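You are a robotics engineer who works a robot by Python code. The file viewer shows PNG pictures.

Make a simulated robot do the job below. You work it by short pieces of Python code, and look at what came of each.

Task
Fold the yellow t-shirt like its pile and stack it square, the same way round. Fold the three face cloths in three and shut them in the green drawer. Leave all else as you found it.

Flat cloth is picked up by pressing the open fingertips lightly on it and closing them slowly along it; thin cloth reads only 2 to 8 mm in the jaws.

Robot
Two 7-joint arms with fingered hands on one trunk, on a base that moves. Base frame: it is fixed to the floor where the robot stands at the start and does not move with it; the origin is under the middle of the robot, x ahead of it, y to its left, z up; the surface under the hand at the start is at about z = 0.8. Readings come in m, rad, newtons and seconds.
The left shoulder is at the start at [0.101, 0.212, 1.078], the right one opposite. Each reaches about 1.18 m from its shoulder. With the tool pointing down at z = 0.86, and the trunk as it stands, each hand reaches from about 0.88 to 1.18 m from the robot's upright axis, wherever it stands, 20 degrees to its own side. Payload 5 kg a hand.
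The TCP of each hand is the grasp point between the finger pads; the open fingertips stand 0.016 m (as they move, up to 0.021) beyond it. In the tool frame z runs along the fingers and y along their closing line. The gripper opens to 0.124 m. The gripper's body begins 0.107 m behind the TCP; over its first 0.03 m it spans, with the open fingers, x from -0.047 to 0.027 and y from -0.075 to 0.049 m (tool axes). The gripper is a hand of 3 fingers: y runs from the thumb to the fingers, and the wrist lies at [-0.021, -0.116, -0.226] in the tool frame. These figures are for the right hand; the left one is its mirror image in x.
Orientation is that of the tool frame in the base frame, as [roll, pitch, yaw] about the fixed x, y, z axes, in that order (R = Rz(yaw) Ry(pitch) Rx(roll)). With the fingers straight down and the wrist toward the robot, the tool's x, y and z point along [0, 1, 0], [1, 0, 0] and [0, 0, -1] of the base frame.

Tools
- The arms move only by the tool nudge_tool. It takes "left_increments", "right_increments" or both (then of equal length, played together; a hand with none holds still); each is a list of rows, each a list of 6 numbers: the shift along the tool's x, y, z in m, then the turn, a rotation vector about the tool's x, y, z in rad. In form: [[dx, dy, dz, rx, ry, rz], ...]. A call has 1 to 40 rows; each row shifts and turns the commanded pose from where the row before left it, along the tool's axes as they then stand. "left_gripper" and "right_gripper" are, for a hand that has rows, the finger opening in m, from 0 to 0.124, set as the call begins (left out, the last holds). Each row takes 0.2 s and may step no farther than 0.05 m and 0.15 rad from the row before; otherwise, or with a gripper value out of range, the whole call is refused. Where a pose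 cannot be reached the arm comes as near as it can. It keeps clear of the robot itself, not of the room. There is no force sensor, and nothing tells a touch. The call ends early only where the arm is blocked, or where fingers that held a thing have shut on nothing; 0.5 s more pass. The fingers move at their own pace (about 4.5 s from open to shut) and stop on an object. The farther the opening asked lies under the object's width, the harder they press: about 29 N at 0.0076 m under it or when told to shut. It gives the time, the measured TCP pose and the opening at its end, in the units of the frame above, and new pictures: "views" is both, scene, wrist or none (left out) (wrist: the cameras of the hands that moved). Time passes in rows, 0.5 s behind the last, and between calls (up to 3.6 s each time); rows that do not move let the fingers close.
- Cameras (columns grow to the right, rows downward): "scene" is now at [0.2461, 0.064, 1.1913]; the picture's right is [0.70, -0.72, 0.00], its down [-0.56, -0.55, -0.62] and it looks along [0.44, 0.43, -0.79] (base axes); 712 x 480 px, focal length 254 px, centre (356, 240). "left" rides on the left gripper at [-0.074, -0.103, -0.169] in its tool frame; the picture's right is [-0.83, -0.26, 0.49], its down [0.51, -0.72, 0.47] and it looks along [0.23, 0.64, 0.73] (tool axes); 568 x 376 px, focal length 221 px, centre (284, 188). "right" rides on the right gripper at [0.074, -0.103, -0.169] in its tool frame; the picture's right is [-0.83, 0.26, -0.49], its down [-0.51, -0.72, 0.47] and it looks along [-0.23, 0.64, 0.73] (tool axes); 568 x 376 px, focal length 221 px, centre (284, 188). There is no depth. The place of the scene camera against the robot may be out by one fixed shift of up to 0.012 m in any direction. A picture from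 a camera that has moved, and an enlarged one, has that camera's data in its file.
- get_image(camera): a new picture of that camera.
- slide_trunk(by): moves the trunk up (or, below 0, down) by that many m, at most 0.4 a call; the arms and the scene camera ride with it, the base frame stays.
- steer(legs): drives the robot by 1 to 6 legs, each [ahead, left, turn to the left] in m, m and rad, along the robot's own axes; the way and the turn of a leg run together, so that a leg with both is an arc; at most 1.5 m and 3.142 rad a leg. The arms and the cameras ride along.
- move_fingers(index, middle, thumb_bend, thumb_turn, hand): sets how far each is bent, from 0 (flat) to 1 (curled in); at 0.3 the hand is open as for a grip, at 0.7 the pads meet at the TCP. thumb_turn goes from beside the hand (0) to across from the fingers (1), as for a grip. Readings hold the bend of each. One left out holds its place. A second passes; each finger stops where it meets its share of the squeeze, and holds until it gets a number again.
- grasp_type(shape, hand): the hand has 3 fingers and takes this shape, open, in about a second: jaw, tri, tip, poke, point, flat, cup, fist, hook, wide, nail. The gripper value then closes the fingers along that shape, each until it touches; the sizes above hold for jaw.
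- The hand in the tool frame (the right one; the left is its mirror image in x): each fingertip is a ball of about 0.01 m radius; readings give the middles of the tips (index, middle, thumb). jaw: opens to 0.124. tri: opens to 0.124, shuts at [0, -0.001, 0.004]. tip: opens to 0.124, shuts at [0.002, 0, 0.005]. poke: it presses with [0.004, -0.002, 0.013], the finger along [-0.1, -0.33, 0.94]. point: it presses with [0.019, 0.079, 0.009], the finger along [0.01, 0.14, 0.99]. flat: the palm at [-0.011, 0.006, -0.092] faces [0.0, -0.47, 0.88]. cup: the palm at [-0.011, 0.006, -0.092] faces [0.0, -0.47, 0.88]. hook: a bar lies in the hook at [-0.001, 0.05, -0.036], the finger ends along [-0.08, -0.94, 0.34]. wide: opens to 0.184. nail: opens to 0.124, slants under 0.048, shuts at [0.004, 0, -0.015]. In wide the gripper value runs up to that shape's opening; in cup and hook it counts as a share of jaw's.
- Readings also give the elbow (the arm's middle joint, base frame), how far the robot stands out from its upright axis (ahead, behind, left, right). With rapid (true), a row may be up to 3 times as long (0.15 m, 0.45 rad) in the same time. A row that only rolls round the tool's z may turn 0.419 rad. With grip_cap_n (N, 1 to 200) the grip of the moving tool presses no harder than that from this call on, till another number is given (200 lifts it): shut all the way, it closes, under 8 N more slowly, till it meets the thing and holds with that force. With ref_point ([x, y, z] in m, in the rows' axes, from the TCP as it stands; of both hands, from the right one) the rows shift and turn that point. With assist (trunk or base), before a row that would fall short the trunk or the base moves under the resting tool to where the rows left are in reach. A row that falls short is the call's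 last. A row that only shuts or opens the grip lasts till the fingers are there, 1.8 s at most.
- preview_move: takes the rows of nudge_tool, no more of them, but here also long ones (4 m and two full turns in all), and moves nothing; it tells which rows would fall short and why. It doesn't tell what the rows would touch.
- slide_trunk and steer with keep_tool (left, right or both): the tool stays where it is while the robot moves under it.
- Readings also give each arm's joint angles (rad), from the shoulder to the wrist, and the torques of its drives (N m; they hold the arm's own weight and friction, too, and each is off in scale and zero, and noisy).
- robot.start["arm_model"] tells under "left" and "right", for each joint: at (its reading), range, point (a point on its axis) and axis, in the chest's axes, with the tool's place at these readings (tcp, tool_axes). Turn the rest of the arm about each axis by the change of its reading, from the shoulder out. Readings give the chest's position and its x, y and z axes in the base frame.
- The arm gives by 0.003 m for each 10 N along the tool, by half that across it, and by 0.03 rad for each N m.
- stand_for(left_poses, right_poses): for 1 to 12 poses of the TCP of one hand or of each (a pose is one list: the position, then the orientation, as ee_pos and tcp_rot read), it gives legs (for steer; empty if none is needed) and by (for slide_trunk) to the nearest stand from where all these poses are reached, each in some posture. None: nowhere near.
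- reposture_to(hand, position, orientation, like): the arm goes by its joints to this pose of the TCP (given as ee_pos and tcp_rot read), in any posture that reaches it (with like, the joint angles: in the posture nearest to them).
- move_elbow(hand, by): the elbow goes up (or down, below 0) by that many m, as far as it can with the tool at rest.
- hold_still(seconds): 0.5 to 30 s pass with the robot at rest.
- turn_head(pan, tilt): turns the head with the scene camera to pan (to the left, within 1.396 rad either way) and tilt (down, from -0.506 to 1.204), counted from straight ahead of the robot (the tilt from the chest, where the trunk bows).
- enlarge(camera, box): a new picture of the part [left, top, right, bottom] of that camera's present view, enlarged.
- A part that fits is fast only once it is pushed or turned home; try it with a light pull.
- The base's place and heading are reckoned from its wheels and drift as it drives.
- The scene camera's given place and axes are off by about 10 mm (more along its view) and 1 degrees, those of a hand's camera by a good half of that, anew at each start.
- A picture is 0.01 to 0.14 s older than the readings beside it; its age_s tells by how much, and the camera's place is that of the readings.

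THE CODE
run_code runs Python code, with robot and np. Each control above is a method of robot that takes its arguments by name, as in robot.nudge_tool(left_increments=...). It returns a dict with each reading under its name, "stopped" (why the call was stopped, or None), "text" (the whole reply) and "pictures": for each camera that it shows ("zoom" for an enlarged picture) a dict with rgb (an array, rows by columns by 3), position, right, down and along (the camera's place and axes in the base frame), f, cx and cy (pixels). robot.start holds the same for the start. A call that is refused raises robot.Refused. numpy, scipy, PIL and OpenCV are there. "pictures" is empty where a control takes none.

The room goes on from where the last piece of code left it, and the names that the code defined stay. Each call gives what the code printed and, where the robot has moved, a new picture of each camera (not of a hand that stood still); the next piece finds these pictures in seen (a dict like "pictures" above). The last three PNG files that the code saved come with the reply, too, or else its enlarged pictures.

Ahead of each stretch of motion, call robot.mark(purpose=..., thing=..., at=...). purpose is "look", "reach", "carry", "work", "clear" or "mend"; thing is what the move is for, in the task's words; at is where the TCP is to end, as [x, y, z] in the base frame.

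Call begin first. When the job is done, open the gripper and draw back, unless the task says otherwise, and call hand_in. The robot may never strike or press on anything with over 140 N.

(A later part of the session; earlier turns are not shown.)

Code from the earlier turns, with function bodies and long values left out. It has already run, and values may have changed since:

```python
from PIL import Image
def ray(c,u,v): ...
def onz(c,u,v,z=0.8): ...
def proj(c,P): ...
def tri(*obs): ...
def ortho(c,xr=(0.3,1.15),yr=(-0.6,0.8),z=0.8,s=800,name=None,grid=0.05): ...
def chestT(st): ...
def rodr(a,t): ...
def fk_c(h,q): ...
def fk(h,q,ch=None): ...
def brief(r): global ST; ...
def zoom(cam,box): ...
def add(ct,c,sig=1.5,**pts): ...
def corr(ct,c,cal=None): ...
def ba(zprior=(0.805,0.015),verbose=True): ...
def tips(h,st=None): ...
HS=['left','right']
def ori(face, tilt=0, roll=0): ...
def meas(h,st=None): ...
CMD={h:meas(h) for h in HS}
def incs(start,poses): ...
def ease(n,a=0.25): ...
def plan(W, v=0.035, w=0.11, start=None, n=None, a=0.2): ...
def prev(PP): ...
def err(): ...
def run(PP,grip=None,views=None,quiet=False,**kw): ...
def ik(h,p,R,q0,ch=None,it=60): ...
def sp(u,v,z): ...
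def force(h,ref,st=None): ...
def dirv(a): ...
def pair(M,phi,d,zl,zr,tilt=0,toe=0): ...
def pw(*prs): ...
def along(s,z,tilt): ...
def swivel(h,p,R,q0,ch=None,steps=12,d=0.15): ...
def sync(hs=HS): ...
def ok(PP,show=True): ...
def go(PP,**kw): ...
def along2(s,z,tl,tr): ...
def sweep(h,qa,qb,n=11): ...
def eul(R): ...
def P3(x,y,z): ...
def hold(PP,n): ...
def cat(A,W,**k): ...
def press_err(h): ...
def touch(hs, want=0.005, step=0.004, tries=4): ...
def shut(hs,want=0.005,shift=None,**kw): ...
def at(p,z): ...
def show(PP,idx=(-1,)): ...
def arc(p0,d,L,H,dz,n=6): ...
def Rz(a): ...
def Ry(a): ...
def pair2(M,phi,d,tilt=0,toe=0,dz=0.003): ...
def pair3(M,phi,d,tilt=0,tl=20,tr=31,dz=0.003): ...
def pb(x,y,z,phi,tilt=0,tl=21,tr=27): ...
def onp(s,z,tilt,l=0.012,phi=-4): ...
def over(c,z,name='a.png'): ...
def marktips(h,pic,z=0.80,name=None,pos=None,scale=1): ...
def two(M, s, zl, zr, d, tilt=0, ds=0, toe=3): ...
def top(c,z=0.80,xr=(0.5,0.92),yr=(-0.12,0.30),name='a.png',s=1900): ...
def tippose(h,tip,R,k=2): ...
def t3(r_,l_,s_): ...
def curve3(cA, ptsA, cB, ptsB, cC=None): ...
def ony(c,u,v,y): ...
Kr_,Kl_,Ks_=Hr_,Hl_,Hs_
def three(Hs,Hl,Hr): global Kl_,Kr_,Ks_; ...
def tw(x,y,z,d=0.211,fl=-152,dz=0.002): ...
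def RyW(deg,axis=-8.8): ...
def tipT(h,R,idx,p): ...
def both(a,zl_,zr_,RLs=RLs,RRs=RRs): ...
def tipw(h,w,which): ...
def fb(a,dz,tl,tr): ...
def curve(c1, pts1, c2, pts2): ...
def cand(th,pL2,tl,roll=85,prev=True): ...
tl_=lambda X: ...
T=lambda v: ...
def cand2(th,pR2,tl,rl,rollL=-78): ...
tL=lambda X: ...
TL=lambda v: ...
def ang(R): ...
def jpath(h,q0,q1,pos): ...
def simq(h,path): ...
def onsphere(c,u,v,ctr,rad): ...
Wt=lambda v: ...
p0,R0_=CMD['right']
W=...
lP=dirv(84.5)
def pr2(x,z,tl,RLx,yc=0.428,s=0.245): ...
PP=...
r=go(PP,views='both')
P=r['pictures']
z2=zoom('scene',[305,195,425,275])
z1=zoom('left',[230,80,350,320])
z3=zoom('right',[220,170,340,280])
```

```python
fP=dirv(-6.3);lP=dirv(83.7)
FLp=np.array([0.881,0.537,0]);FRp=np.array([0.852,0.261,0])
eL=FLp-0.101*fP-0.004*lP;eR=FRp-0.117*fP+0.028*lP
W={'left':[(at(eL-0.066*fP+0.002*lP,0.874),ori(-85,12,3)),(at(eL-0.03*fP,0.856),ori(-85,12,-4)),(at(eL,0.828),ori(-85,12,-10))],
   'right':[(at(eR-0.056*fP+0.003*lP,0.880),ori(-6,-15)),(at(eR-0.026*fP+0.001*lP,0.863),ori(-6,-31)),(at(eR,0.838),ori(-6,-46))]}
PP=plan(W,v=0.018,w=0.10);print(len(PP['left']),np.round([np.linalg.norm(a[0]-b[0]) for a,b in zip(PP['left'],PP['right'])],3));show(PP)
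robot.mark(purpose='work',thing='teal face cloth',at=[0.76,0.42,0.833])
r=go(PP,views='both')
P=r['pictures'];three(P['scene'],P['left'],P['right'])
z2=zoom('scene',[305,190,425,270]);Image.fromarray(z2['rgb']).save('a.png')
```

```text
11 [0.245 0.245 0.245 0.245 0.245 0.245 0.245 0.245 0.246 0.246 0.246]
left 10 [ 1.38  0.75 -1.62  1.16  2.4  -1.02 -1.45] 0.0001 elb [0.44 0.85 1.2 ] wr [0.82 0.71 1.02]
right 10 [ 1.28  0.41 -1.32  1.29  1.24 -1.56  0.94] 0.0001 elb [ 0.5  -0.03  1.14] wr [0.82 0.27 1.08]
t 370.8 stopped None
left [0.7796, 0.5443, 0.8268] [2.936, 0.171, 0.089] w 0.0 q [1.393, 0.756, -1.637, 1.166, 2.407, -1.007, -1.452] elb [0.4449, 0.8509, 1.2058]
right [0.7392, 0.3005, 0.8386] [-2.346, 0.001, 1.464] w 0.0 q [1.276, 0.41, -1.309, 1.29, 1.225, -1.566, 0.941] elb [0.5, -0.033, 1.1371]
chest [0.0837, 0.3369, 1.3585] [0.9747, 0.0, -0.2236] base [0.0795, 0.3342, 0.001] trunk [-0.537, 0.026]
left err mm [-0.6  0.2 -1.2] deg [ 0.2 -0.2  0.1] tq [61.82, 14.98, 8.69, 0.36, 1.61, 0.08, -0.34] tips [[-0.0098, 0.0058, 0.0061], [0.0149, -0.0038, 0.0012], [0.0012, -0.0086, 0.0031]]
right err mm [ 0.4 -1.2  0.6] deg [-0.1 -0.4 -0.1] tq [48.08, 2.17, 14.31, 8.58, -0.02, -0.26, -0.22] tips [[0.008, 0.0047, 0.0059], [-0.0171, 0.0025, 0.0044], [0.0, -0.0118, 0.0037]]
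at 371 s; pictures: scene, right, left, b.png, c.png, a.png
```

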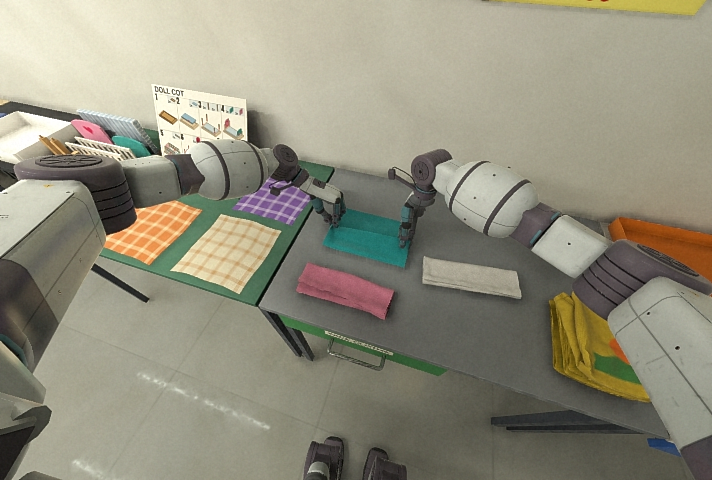

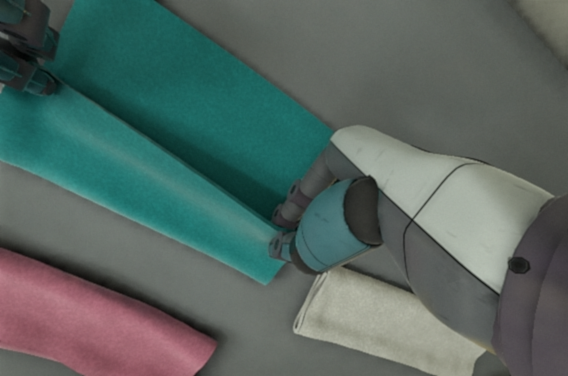

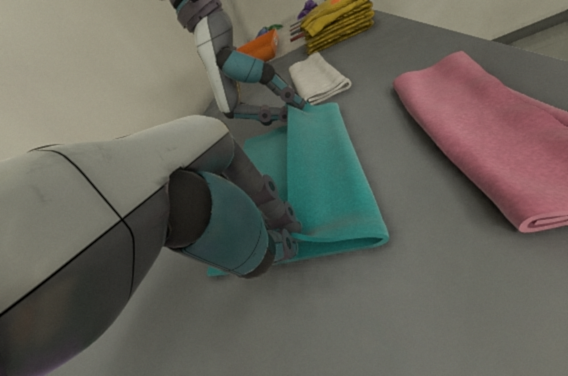

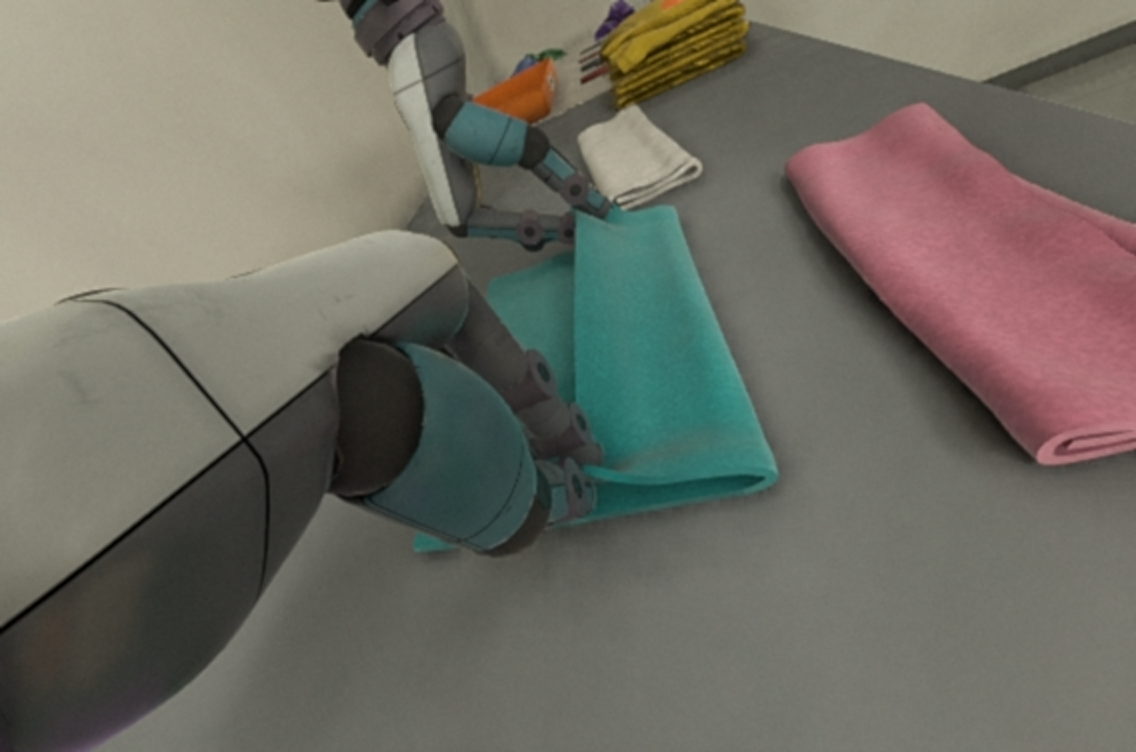

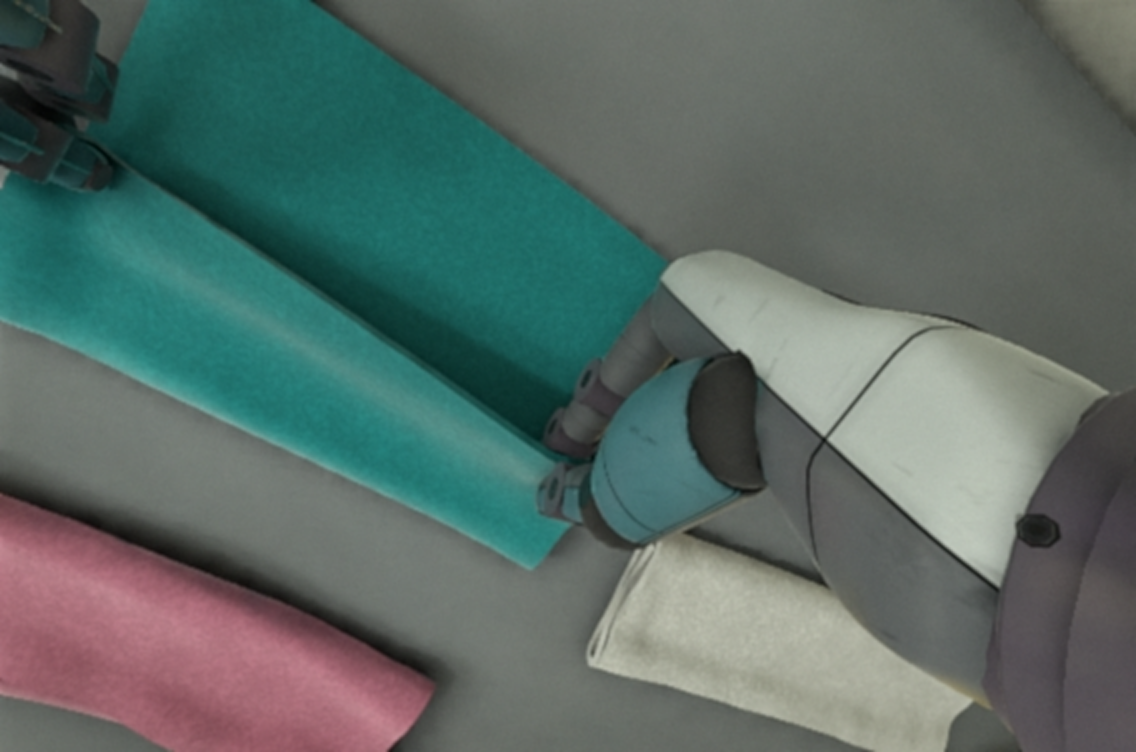

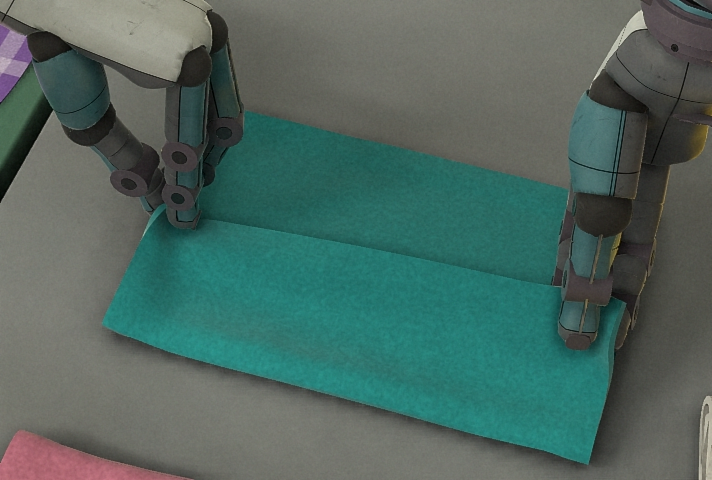

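```python
Kz=corr('scene',z2)
for n,X in[('foldL S',onz(Kz,104,325,0.804)),('foldL L',onz(Kl_,778/2,478/2,0.803)),('foldR S',onz(Kz,588,463,0.802)),('foldR R',onz(Kr_,533/2,568/2,0.808)),('F S',onz(Kz,245,112,0.799)),('F S2',onz(Kz,565,187,0.799)),('FL L',onz(Kl_,414/2,551/2,0.796)),('F R',onz(Kr_,667/2,262/2,0.802))]:
    print(n,X.round(4),round((X-FLp)@fP,4),round((X-FLp)@lP,4))
```

```text
foldL S [0.7    0.5645 0.804 ] -0.183 0.0074
foldL L [0.6946 0.5586 0.803 ] -0.1877 0.001
foldR S [0.6661 0.2879 0.802 ] -0.1862 -0.2712
foldR R [0.6656 0.2829 0.808 ] -0.1862 -0.2762
F S [0.8832 0.5248 0.799 ] 0.0035 -0.0119
F S2 [0.8613 0.3188 0.799 ] 0.0043 -0.219
FL L [0.8789 0.5357 0.796 ] -0.0019 -0.0015
F R [0.8524 0.2929 0.802 ] -0.0016 -0.2458
at 371 s; pictures: none, as the robot has not moved
```

```python
robot.mark(purpose='clear',thing='teal face cloth',at=[0.81,0.41,0.87])
pl,Rl=CMD['left'];pr_,Rr=CMD['right']
A=plan({'left':[(pl+[0,0,0.010]+0.004*fP+0.003*lP,Rl)],'right':[(pr_+0.004*fP+[0,0,0.011],Rr)]},n=5,a=0.05)
gL=np.array([0.879,0.536,0])-0.025*fP-0.028*lP;gR=np.array([0.8515,0.261,0])-0.024*fP+0.027*lP
B=cat(A,{'left':[(pl+0.025*fP+[0,0,0.03]+0.004*lP,ori(-80,10,-8)),(at(gL-0.025*fP+0.012*lP,0.885),ori(-45,5,-4)),(at(gL-0.005*fP,0.865),ori(-14,0,0))],
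         'right':[(pr_+0.035*fP+[0,0,0.022],ori(-6,-43)),(at(gR-0.025*fP,0.885),ori(-6,-22)),(at(gR-0.005*fP,0.868),ori(-6,-6))]},v=0.022,w=0.12)
B=cat(B,{'left':[(at(gL,0.83),ori(-6.3,-1.5))],'right':[(at(gR,0.833),ori(-6.3,-1.5))]},v=0.02) if False else B
show(B)
r=go(B,grip={'left':0.026,'right':0.026},views='both')
P=r['pictures'];three(P['scene'],P['left'],P['right'])
z2=zoom('scene',[305,190,425,270]);Image.fromarray(z2['rgb']).save('a.png')
```

```text
left 18 [ 2.29  0.28 -2.55  1.82  2.84  0.39 -0.44] 0.3713 elb [0.53 0.66 1.55] wr [0.7  0.4  1.23]
right 18 [ 1.3   0.53 -1.4   1.6   0.63 -1.29  1.24] 0.0 elb [ 0.48 -0.08  1.15] wr [0.73 0.28 1.1 ]
t 375.9 stopped None
left [0.8461, 0.5124, 0.8646] [3.14, 0.004, 1.328] w 0.026 q [1.763, 0.714, -2.107, 1.614, 0.794, -0.611, 1.199] elb [0.4841, 0.839, 1.3241]
right [0.8252, 0.2893, 0.8693] [-3.037, 0.005, 1.468] w 0.0262 q [1.293, 0.529, -1.391, 1.599, 0.627, -1.3, 1.236] elb [0.4839, -0.0849, 1.152]
chest [0.0837, 0.3373, 1.3588] [0.9749, -0.0001, -0.2229] base [0.0796, 0.3342, 0.001] trunk [-0.537, 0.026]
left err mm [-0.   0.9 -0.4] deg [-0.2 -0.   0.1] tq [60.74, 0.91, 9.79, -2.18, -0.75, 0.79, -0.3] tips [[-0.0077, 0.0231, 0.0043], [0.0157, 0.023, 0.0055], [0.0001, -0.0233, 0.0039]]
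right err mm [-0.4 -1.7  1.3] deg [-0.3  0.   0.1] tq [42.79, 1.52, 17.3, 6.53, -0.9, 0.36, -0.28] tips [[0.0082, 0.023, 0.0054], [-0.0149, 0.0234, 0.0053], [0.0004, -0.0235, 0.0026]]
at 376 s; pictures: scene, right, left, b.png, c.png, a.png
```

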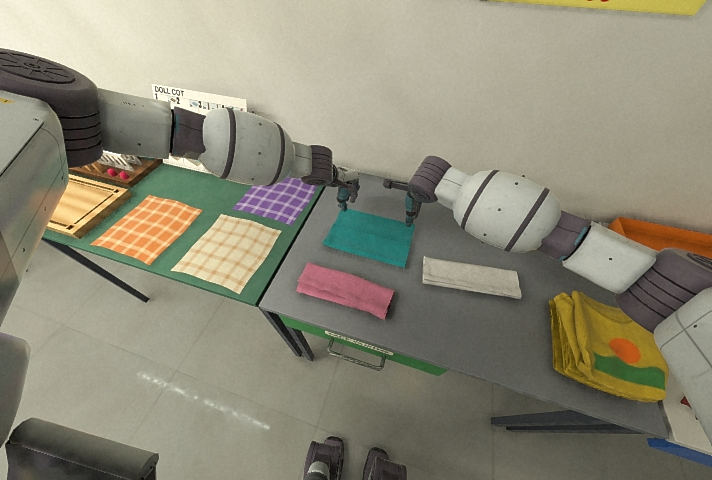

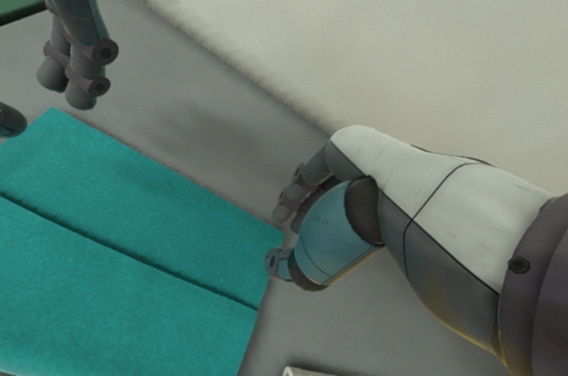

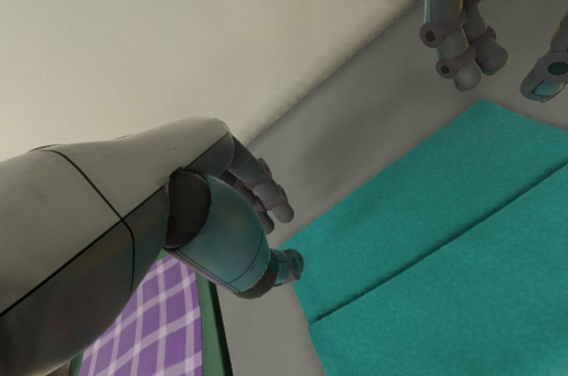

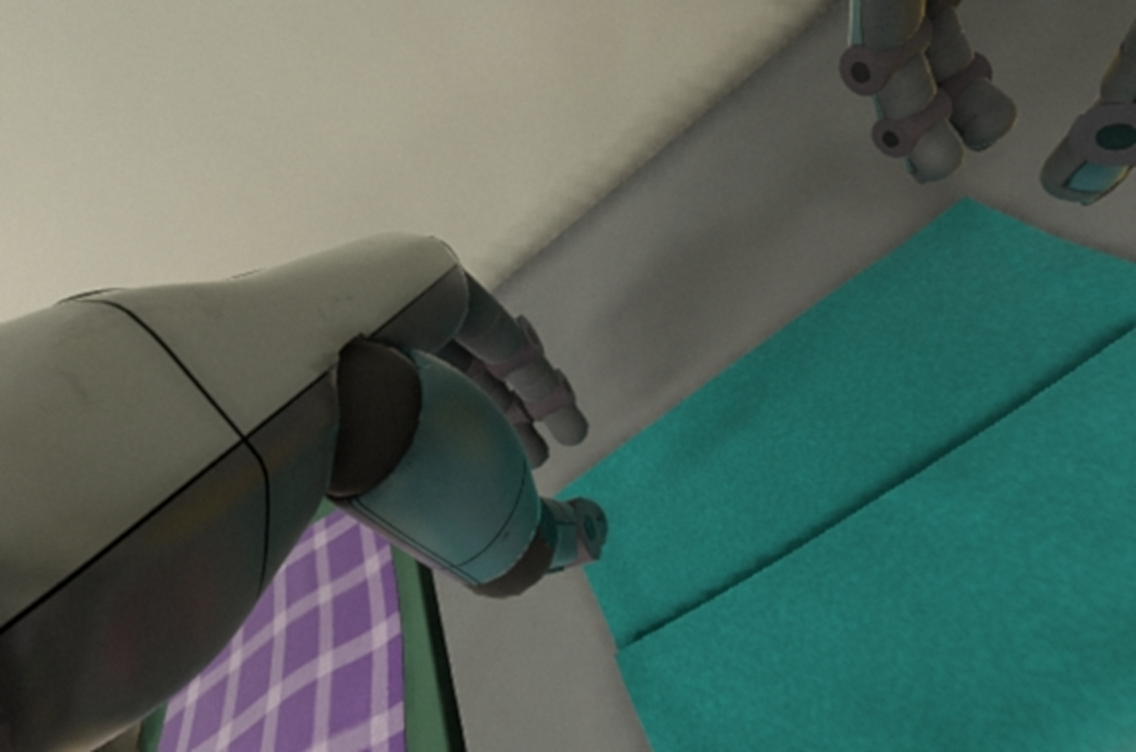

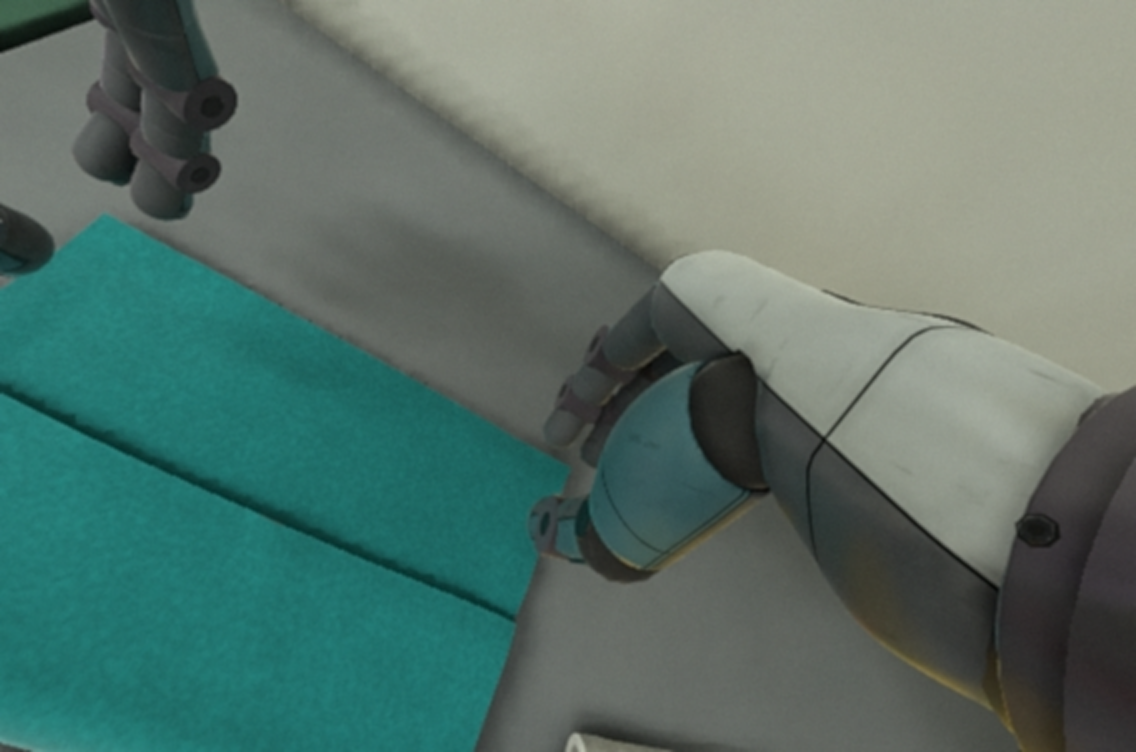

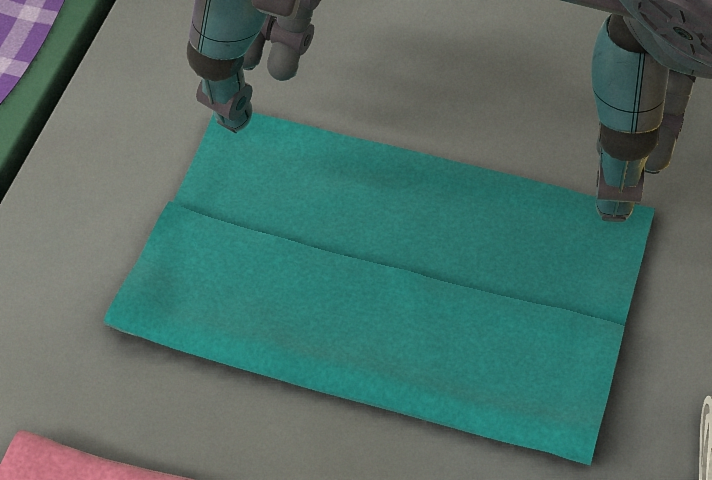

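```python
Kz=corr('scene',z2)
a=onz(Kl_,553/2,497/2,0.799);b=onz(Kl_,700/2,390/2,0.799);c=onz(Kl_,617/2,652/2,0.802);print('L corner',a,'edge',b,'flap',c,(a-c)@fP)
a2=onz(Kr_,570/2,465/2,0.803);b2=onz(Kr_,400/2,370/2,0.803);c2=onz(Kr_,515/2,623/2,0.806);print('R corner',a2,'edge',b2,'flap',c2,(a2-c2)@fP)
print('S',onz(Kz,654,209,0.799),onz(Kz,624,324,0.803),onz(Kz,590,463,0.803),onz(Kz,169,202,0.803),onz(Kz,105,323,0.804))
```

```text
L corner [0.8833598  0.54153845 0.799     ] edge [0.87308132 0.43389322 0.799     ] flap [0.79494461 0.55034174 0.802     ] 0.08884726957149118
R corner [0.85342057 0.26084913 0.803     ] edge [0.86663755 0.38091205 0.803     ] flap [0.75872866 0.27185009 0.806     ] 0.09532724902588406
S [0.85459013 0.26450868 0.799     ] [0.76120756 0.27627947 0.803     ] [0.66567833 0.28709723 0.803     ] [0.79692223 0.5522029  0.803     ] [0.70132926 0.56455755 0.804     ]
at 376 s; pictures: none, as the robot has not moved
```

```python
gL=np.array([0.882,0.540,0])-0.026*fP-0.028*lP;gR=np.array([0.853,0.261,0])-0.026*fP+0.029*lP
RL=ori(-6.3,-1.5);RR=ori(-6.3,-1.5)
robot.mark(purpose='reach',thing='teal face cloth',at=[0.84,0.40,0.815])
r=go(plan({'left':[(at(gL,0.832),RL),(at(gL,0.8115),RL)],'right':[(at(gR,0.835),RR),(at(gR,0.8155),RR)]},v=0.016),quiet=True)
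touch(HS)
r=shut(HS,want=0.003)
robot.mark(purpose='work',thing='teal face cloth',at=[0.73,0.42,0.838])
r=go(plan({'left':[(at(gL-0.004*fP,0.832),RL),(at(gL-0.024*fP,0.856),ori(-6.3,6))],'right':[(at(gR-0.004*fP,0.836),RR),(at(gR-0.024*fP,0.86),ori(-6.3,6))]},v=0.014),views='both')
P=r['pictures'];three(P['scene'],P['left'],P['right'])
z2=zoom('scene',[305,190,425,270]);Image.fromarray(z2['rgb']).save('a.png')
```

```text
{'left': (np.float64(0.0028), np.float64(0.8143)), 'right': (np.float64(0.0039), np.float64(0.8194))}
t 380.6 stopped None
left [0.8526, 0.5148, 0.8146] [-3.117, 0.0, 1.46] w 0.0 q [1.674, 0.66, -2.082, 1.525, 0.742, -0.667, 1.332] elb [0.495, 0.8169, 1.2888]
right [0.8304, 0.2924, 0.8199] [-3.117, -0.002, 1.461] w 0.0 q [1.234, 0.51, -1.426, 1.555, 0.482, -1.213, 1.311] elb [0.474, -0.0773, 1.1271]
chest [0.0824, 0.3373, 1.3587] [0.9752, -0.0001, -0.2215] base [0.0796, 0.3342, 0.001] trunk [-0.537, 0.026]
left err mm [-0.5 -0.2  3.3] deg [-0.  -0.1 -0. ] tq [56.52, 4.16, 6.9, -3.73, -0.65, 0.34, -0.47] tips [[-0.0079, 0.0055, 0.0064], [0.0158, 0.0028, 0.0028], [0.0002, -0.0127, 0.0047]]
right err mm [ 0.1 -0.3  3.5] deg [ 0.1 -0.1  0. ] tq [40.01, 2.83, 15.24, 5.66, -0.92, -0.27, -0.11] tips [[0.0088, 0.0014, 0.0039], [-0.0159, 0.0048, 0.0053], [-0.0023, -0.009, 0.0039]]
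t 382.8 stopped None
left [0.8287, 0.5179, 0.856] [3.035, 0.002, 1.461] w 0.0 q [1.669, 0.773, -2.025, 1.719, 0.478, -0.756, 1.496] elb [0.4631, 0.8598, 1.2931]
right [0.8066, 0.2942, 0.86] [3.032, 0.002, 1.461] w 0.0 q [1.23, 0.565, -1.44, 1.737, 0.325, -1.297, 1.419] elb [0.4631, -0.101, 1.132]
chest [0.0838, 0.3372, 1.3588] [0.9749, -0.0001, -0.2228] base [0.0796, 0.3342, 0.001] trunk [-0.537, 0.026]
left err mm [-0.5  0.2  0. ] deg [-0.1 -0.1  0. ] tq [57.81, 4.39, 9.6, -0.26, -1.13, 0.42, -0.36] tips [[-0.0079, 0.0055, 0.0064], [0.0158, 0.0028, 0.0028], [0.0002, -0.0125, 0.0053]]
right err mm [ 0.1 -1.1  0. ] deg [-0.1 -0.3  0. ] tq [40.95, 2.76, 15.62, 6.61, -1.39, 0.01, -0.18] tips [[0.0088, 0.0014, 0.0039], [-0.0159, 0.0048, 0.0053], [-0.0021, -0.0079, 0.0045]]
at 383 s; pictures: scene, right, left, b.png, c.png, a.png
```

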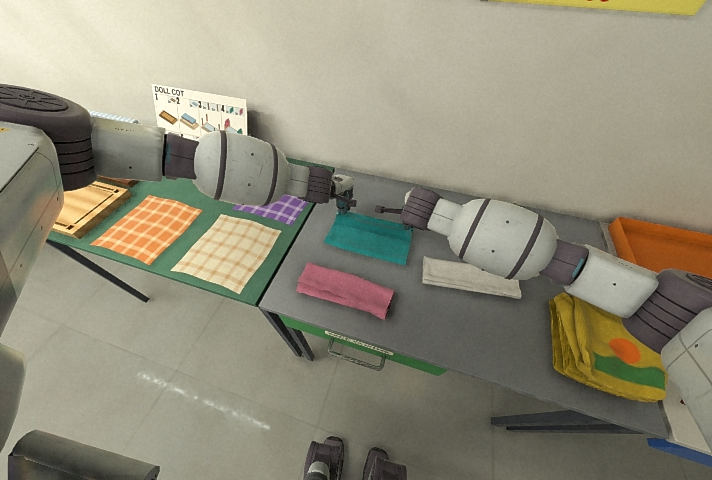

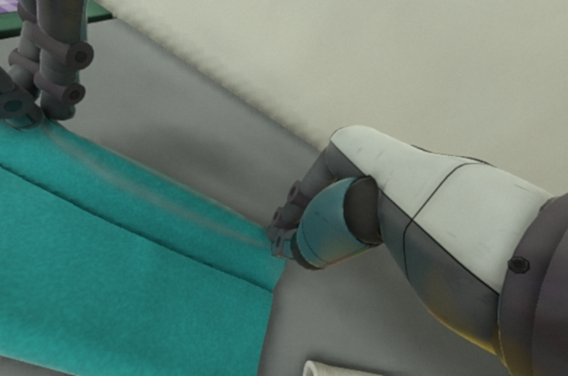

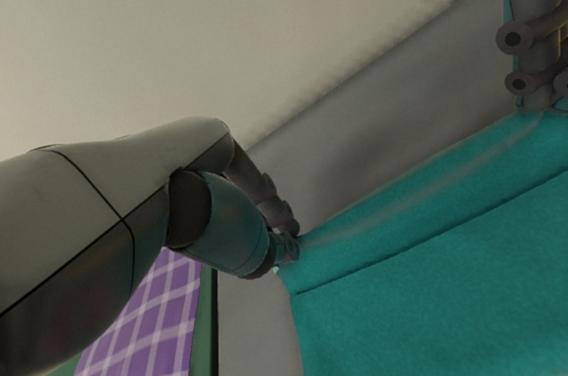

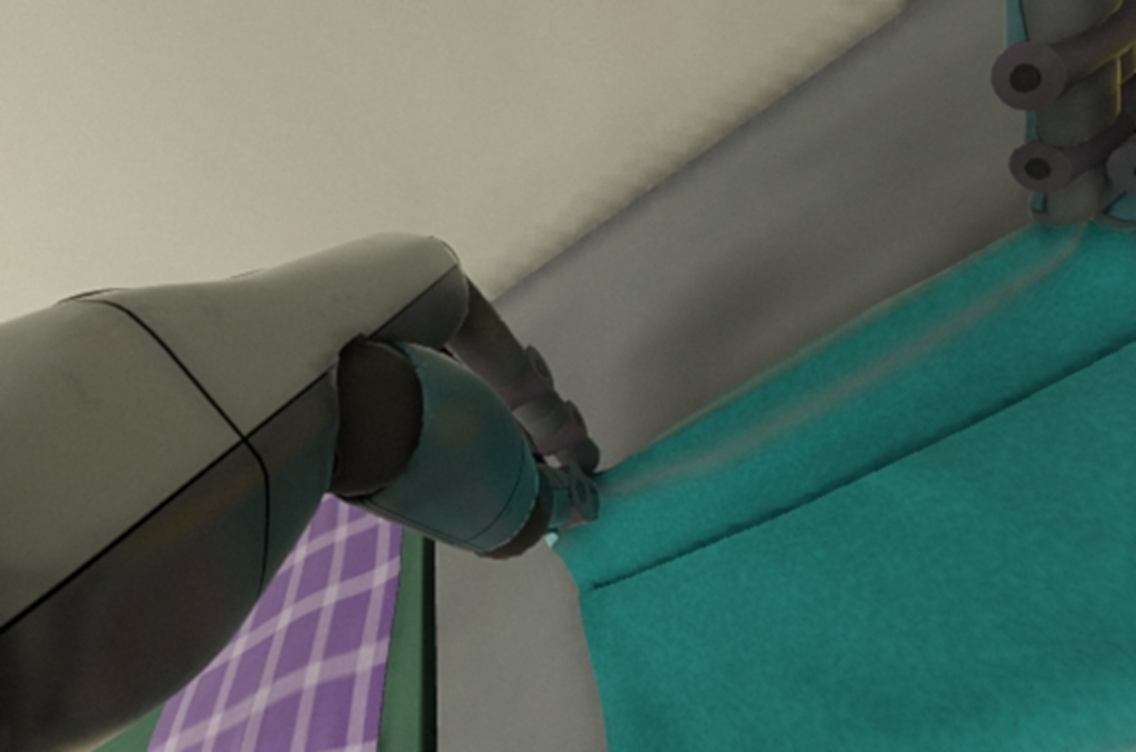

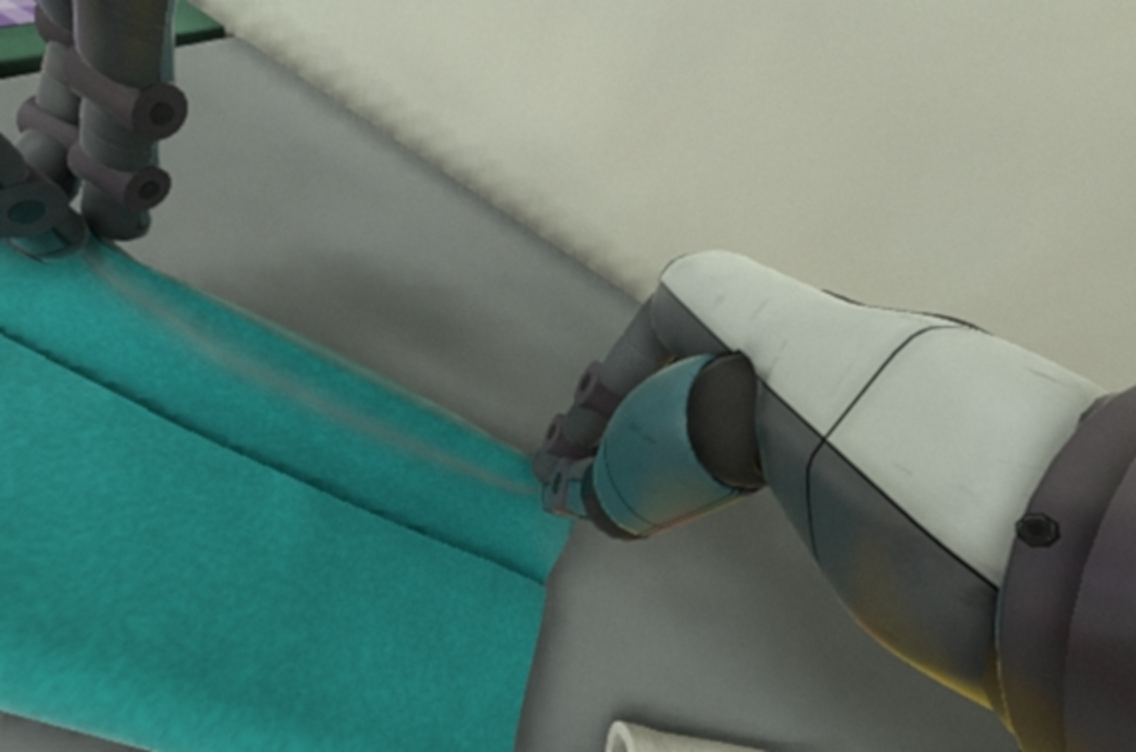

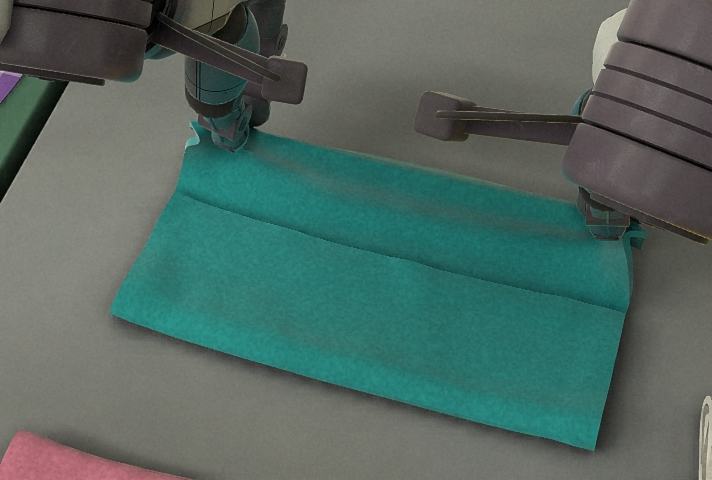

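```python
Kz=corr('scene',z2)
f1L=onz(Kz,111,314,0.804)-0.003*fP-0.003*lP;f1R=onz(Kz,595,450,0.803)-0.001*fP-0.003*lP;print(f1L,f1R)
eL=f1L-0.027*lP+0.040*fP;eR=f1R+0.028*lP+0.039*fP
mL=(CMD['left'][0]+eL)/2;mR=(CMD['right'][0]+eR)/2
PP=plan({'left':[(at(mL,0.860),ori(-6.5,22)),(at(eL,0.837),ori(-6.8,38))],'right':[(at(mR,0.864),ori(-6.5,22)),(at(eR,0.841),ori(-6.8,38))]},v=0.016,w=0.10)
print(np.round([np.linalg.norm(a[0]-b[0]) for a,b in zip(PP['left'],PP['right'])],3));show(PP)
r=go(PP,views='both')
P=r['pictures'];three(P['scene'],P['left'],P['right'])
z2=zoom('scene',[305,190,425,270]);Image.fromarray(z2['rgb']).save('a.png')
```

```text
[0.70492205 0.56026118 0.804     ] [0.67301796 0.28222399 0.803     ]
[0.224 0.224 0.224 0.224 0.224 0.225 0.225 0.225]
left 7 [ 1.26  0.94 -1.89  1.93 -0.64 -1.05  2.04] 0.0 elb [0.36 0.91 1.19] wr [0.52 0.58 0.94]
right 7 [ 1.03  0.58 -1.64  1.92 -0.53 -1.51  1.77] 0.0 elb [ 0.4  -0.11  1.06] wr [0.48 0.31 0.95]
t 384.8 stopped None
left [0.741, 0.5291, 0.8366] [2.475, 0.0, 1.452] w 0.0 q [1.255, 0.941, -1.883, 1.93, -0.642, -1.045, 2.044] elb [0.3631, 0.9149, 1.1859]
right [0.7152, 0.3045, 0.8413] [2.475, 0.0, 1.457] w 0.0 q [1.04, 0.586, -1.649, 1.92, -0.525, -1.508, 1.777] elb [0.406, -0.1101, 1.066]
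chest [0.0837, 0.3371, 1.359] [0.975, -0.0001, -0.2222] base [0.0796, 0.3342, 0.001] trunk [-0.537, 0.026]
left err mm [-0.7  0.1 -0.4] deg [-0.  -0.2 -0. ] tq [41.75, 16.2, 7.56, 6.81, -1.63, -0.84, -0.36] tips [[-0.0083, 0.0076, 0.0062], [0.015, 0.0035, 0.0038], [-0.0005, -0.0117, 0.0037]]
right err mm [ 0.3 -1.3  0.3] deg [-0.  -0.2  0.3] tq [29.94, 3.39, 14.13, 10.66, -1.48, -0.79, 0.04] tips [[0.0088, 0.0014, 0.0039], [-0.0159, 0.0048, 0.0053], [-0.0021, -0.0079, 0.0045]]
at 385 s; pictures: scene, right, left, b.png, c.png, a.png
```

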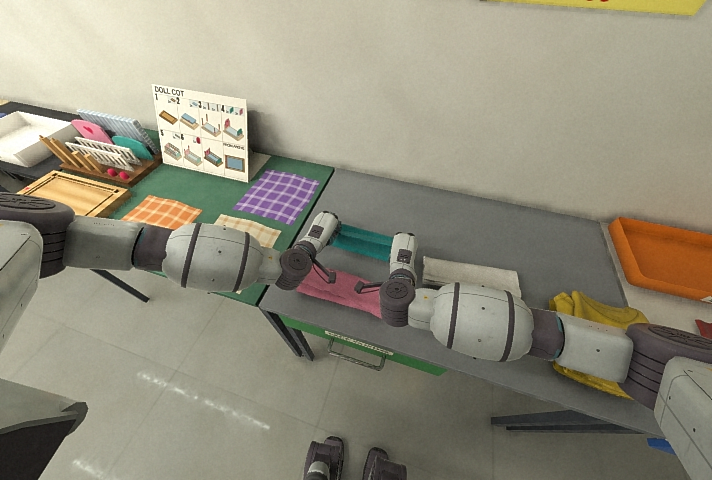

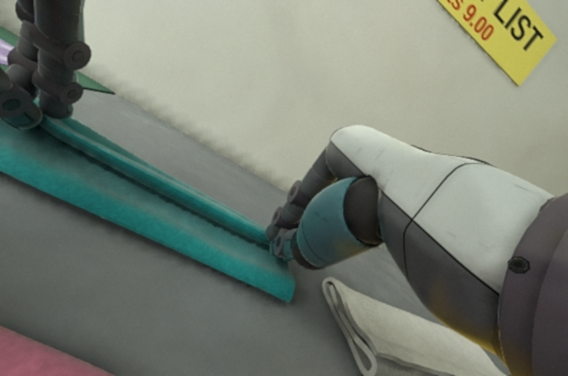

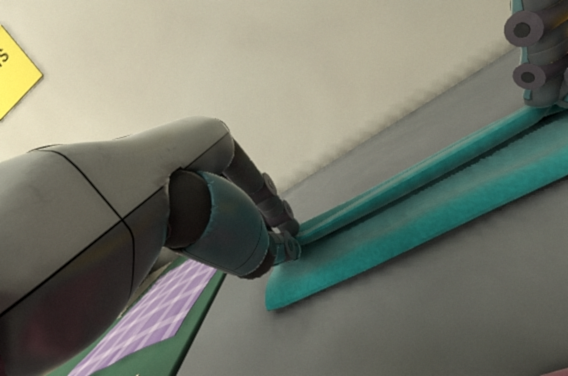

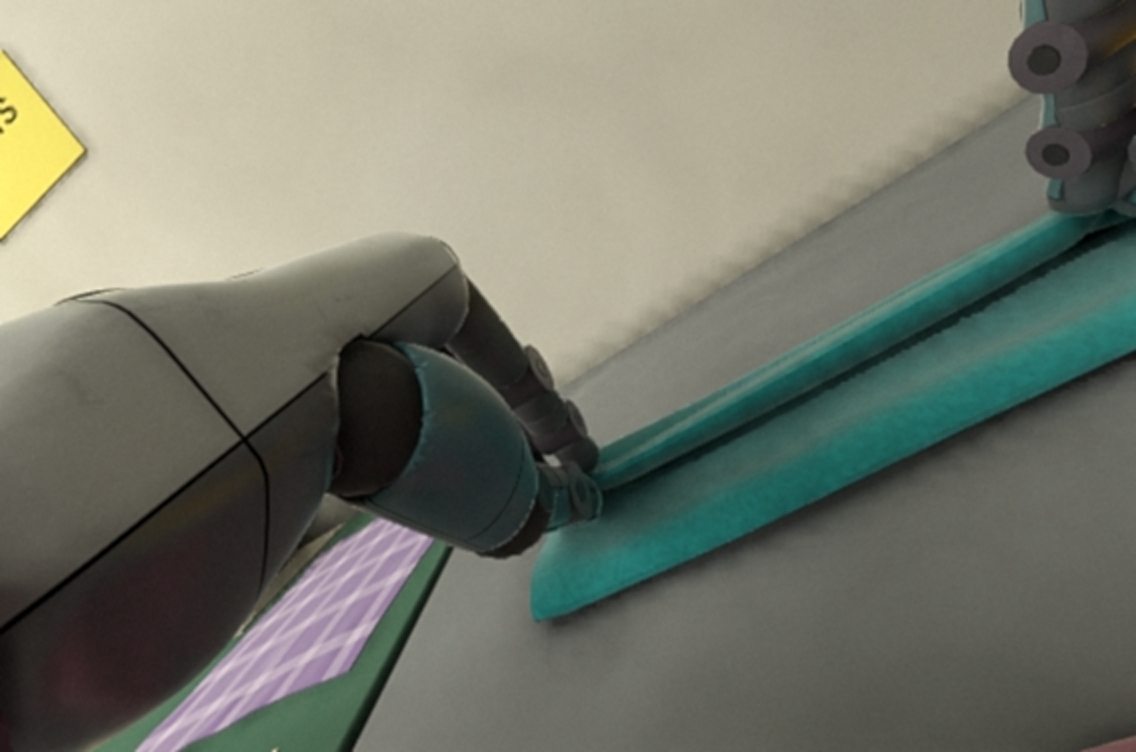

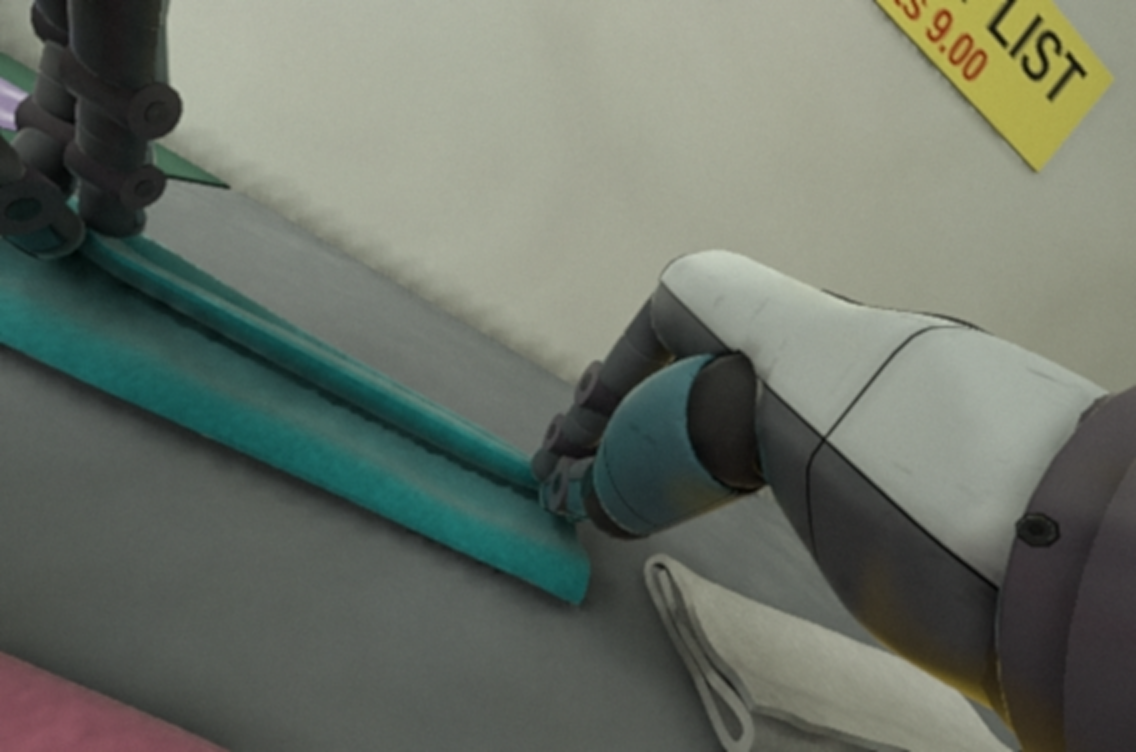

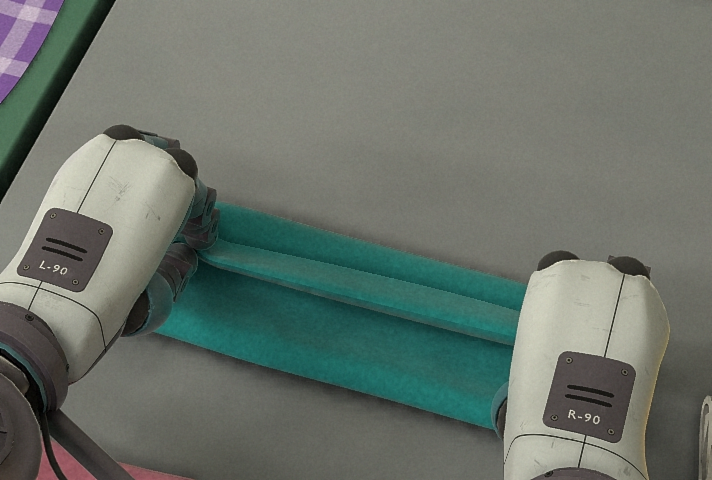

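```python
Kz=corr('scene',z2)
print((onz(Kz,218,202,0.812)-onz(Kz,160,336,0.804))@fP,(onz(Kz,525,283,0.812)-onz(Kz,497,430,0.804))@fP)
robot.mark(purpose='clear',thing='teal face cloth',at=[0.66,0.43,0.90])
pl,Rl=CMD['left'];pr_,Rr=CMD['right']
A=plan({'left':[(pl+[0,0,0.004]-0.004*fP,ori(-6.8,16))],'right':[(pr_+[0,0,0.004]-0.004*fP,ori(-6.8,16))]},n=4,a=0.05)
B=cat(A,{'left':[(pl-0.035*fP+[0,0,0.008],ori(-6.8,6)),(pl-0.06*fP+[0,0,0.025],ori(-6.8,4)),(pl-0.075*fP+[0,0,0.075],ori(-6.8,4))],
         'right':[(pr_-0.035*fP+[0,0,0.008],ori(-6.8,6)),(pr_-0.06*fP+[0,0,0.025],ori(-6.8,4)),(pr_-0.075*fP+[0,0,0.075],ori(-6.8,4))]},v=0.02)
r=go(B,grip={'left':0.028,'right':0.028},views='both')
P=r['pictures'];three(P['scene'],P['left'],P['right'])
```

```text
0.0972152238397125 0.09621964517354618
t 388.1 stopped None
left [0.6661, 0.5374, 0.912] [3.07, 0.003, 1.456] w 0.0279 q [1.677, 1.035, -1.998, 2.178, 0.41, -0.981, 1.503] elb [0.371, 0.944, 1.3079]
right [0.6401, 0.3131, 0.9157] [3.07, 0.005, 1.452] w 0.0274 q [1.166, 0.632, -1.433, 2.164, 0.298, -1.646, 1.536] elb [0.4352, -0.128, 1.1191]
chest [0.0834, 0.3372, 1.3589] [0.975, -0.0001, -0.2222] base [0.0796, 0.3342, 0.001] trunk [-0.537, 0.026]
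left err mm [-1.1  0.1  0. ] deg [-0.2 -0.1  0.2] tq [43.26, 4.61, 8.58, 4.38, -1.37, 0.63, -0.3] tips [[-0.008, 0.0225, 0.005], [0.0152, 0.0239, 0.0052], [0.0, -0.0247, 0.004]]
right err mm [-0.2 -0.9 -0.3] deg [-0.3 -0.1 -0. ] tq [33.41, 3.11, 13.99, 9.24, -1.28, 0.13, 0.03] tips [[0.0072, 0.0232, 0.005], [-0.0145, 0.0233, 0.0045], [0.0001, -0.0246, 0.0041]]
at 388 s; pictures: scene, right, left, a.png, b.png, c.png
```

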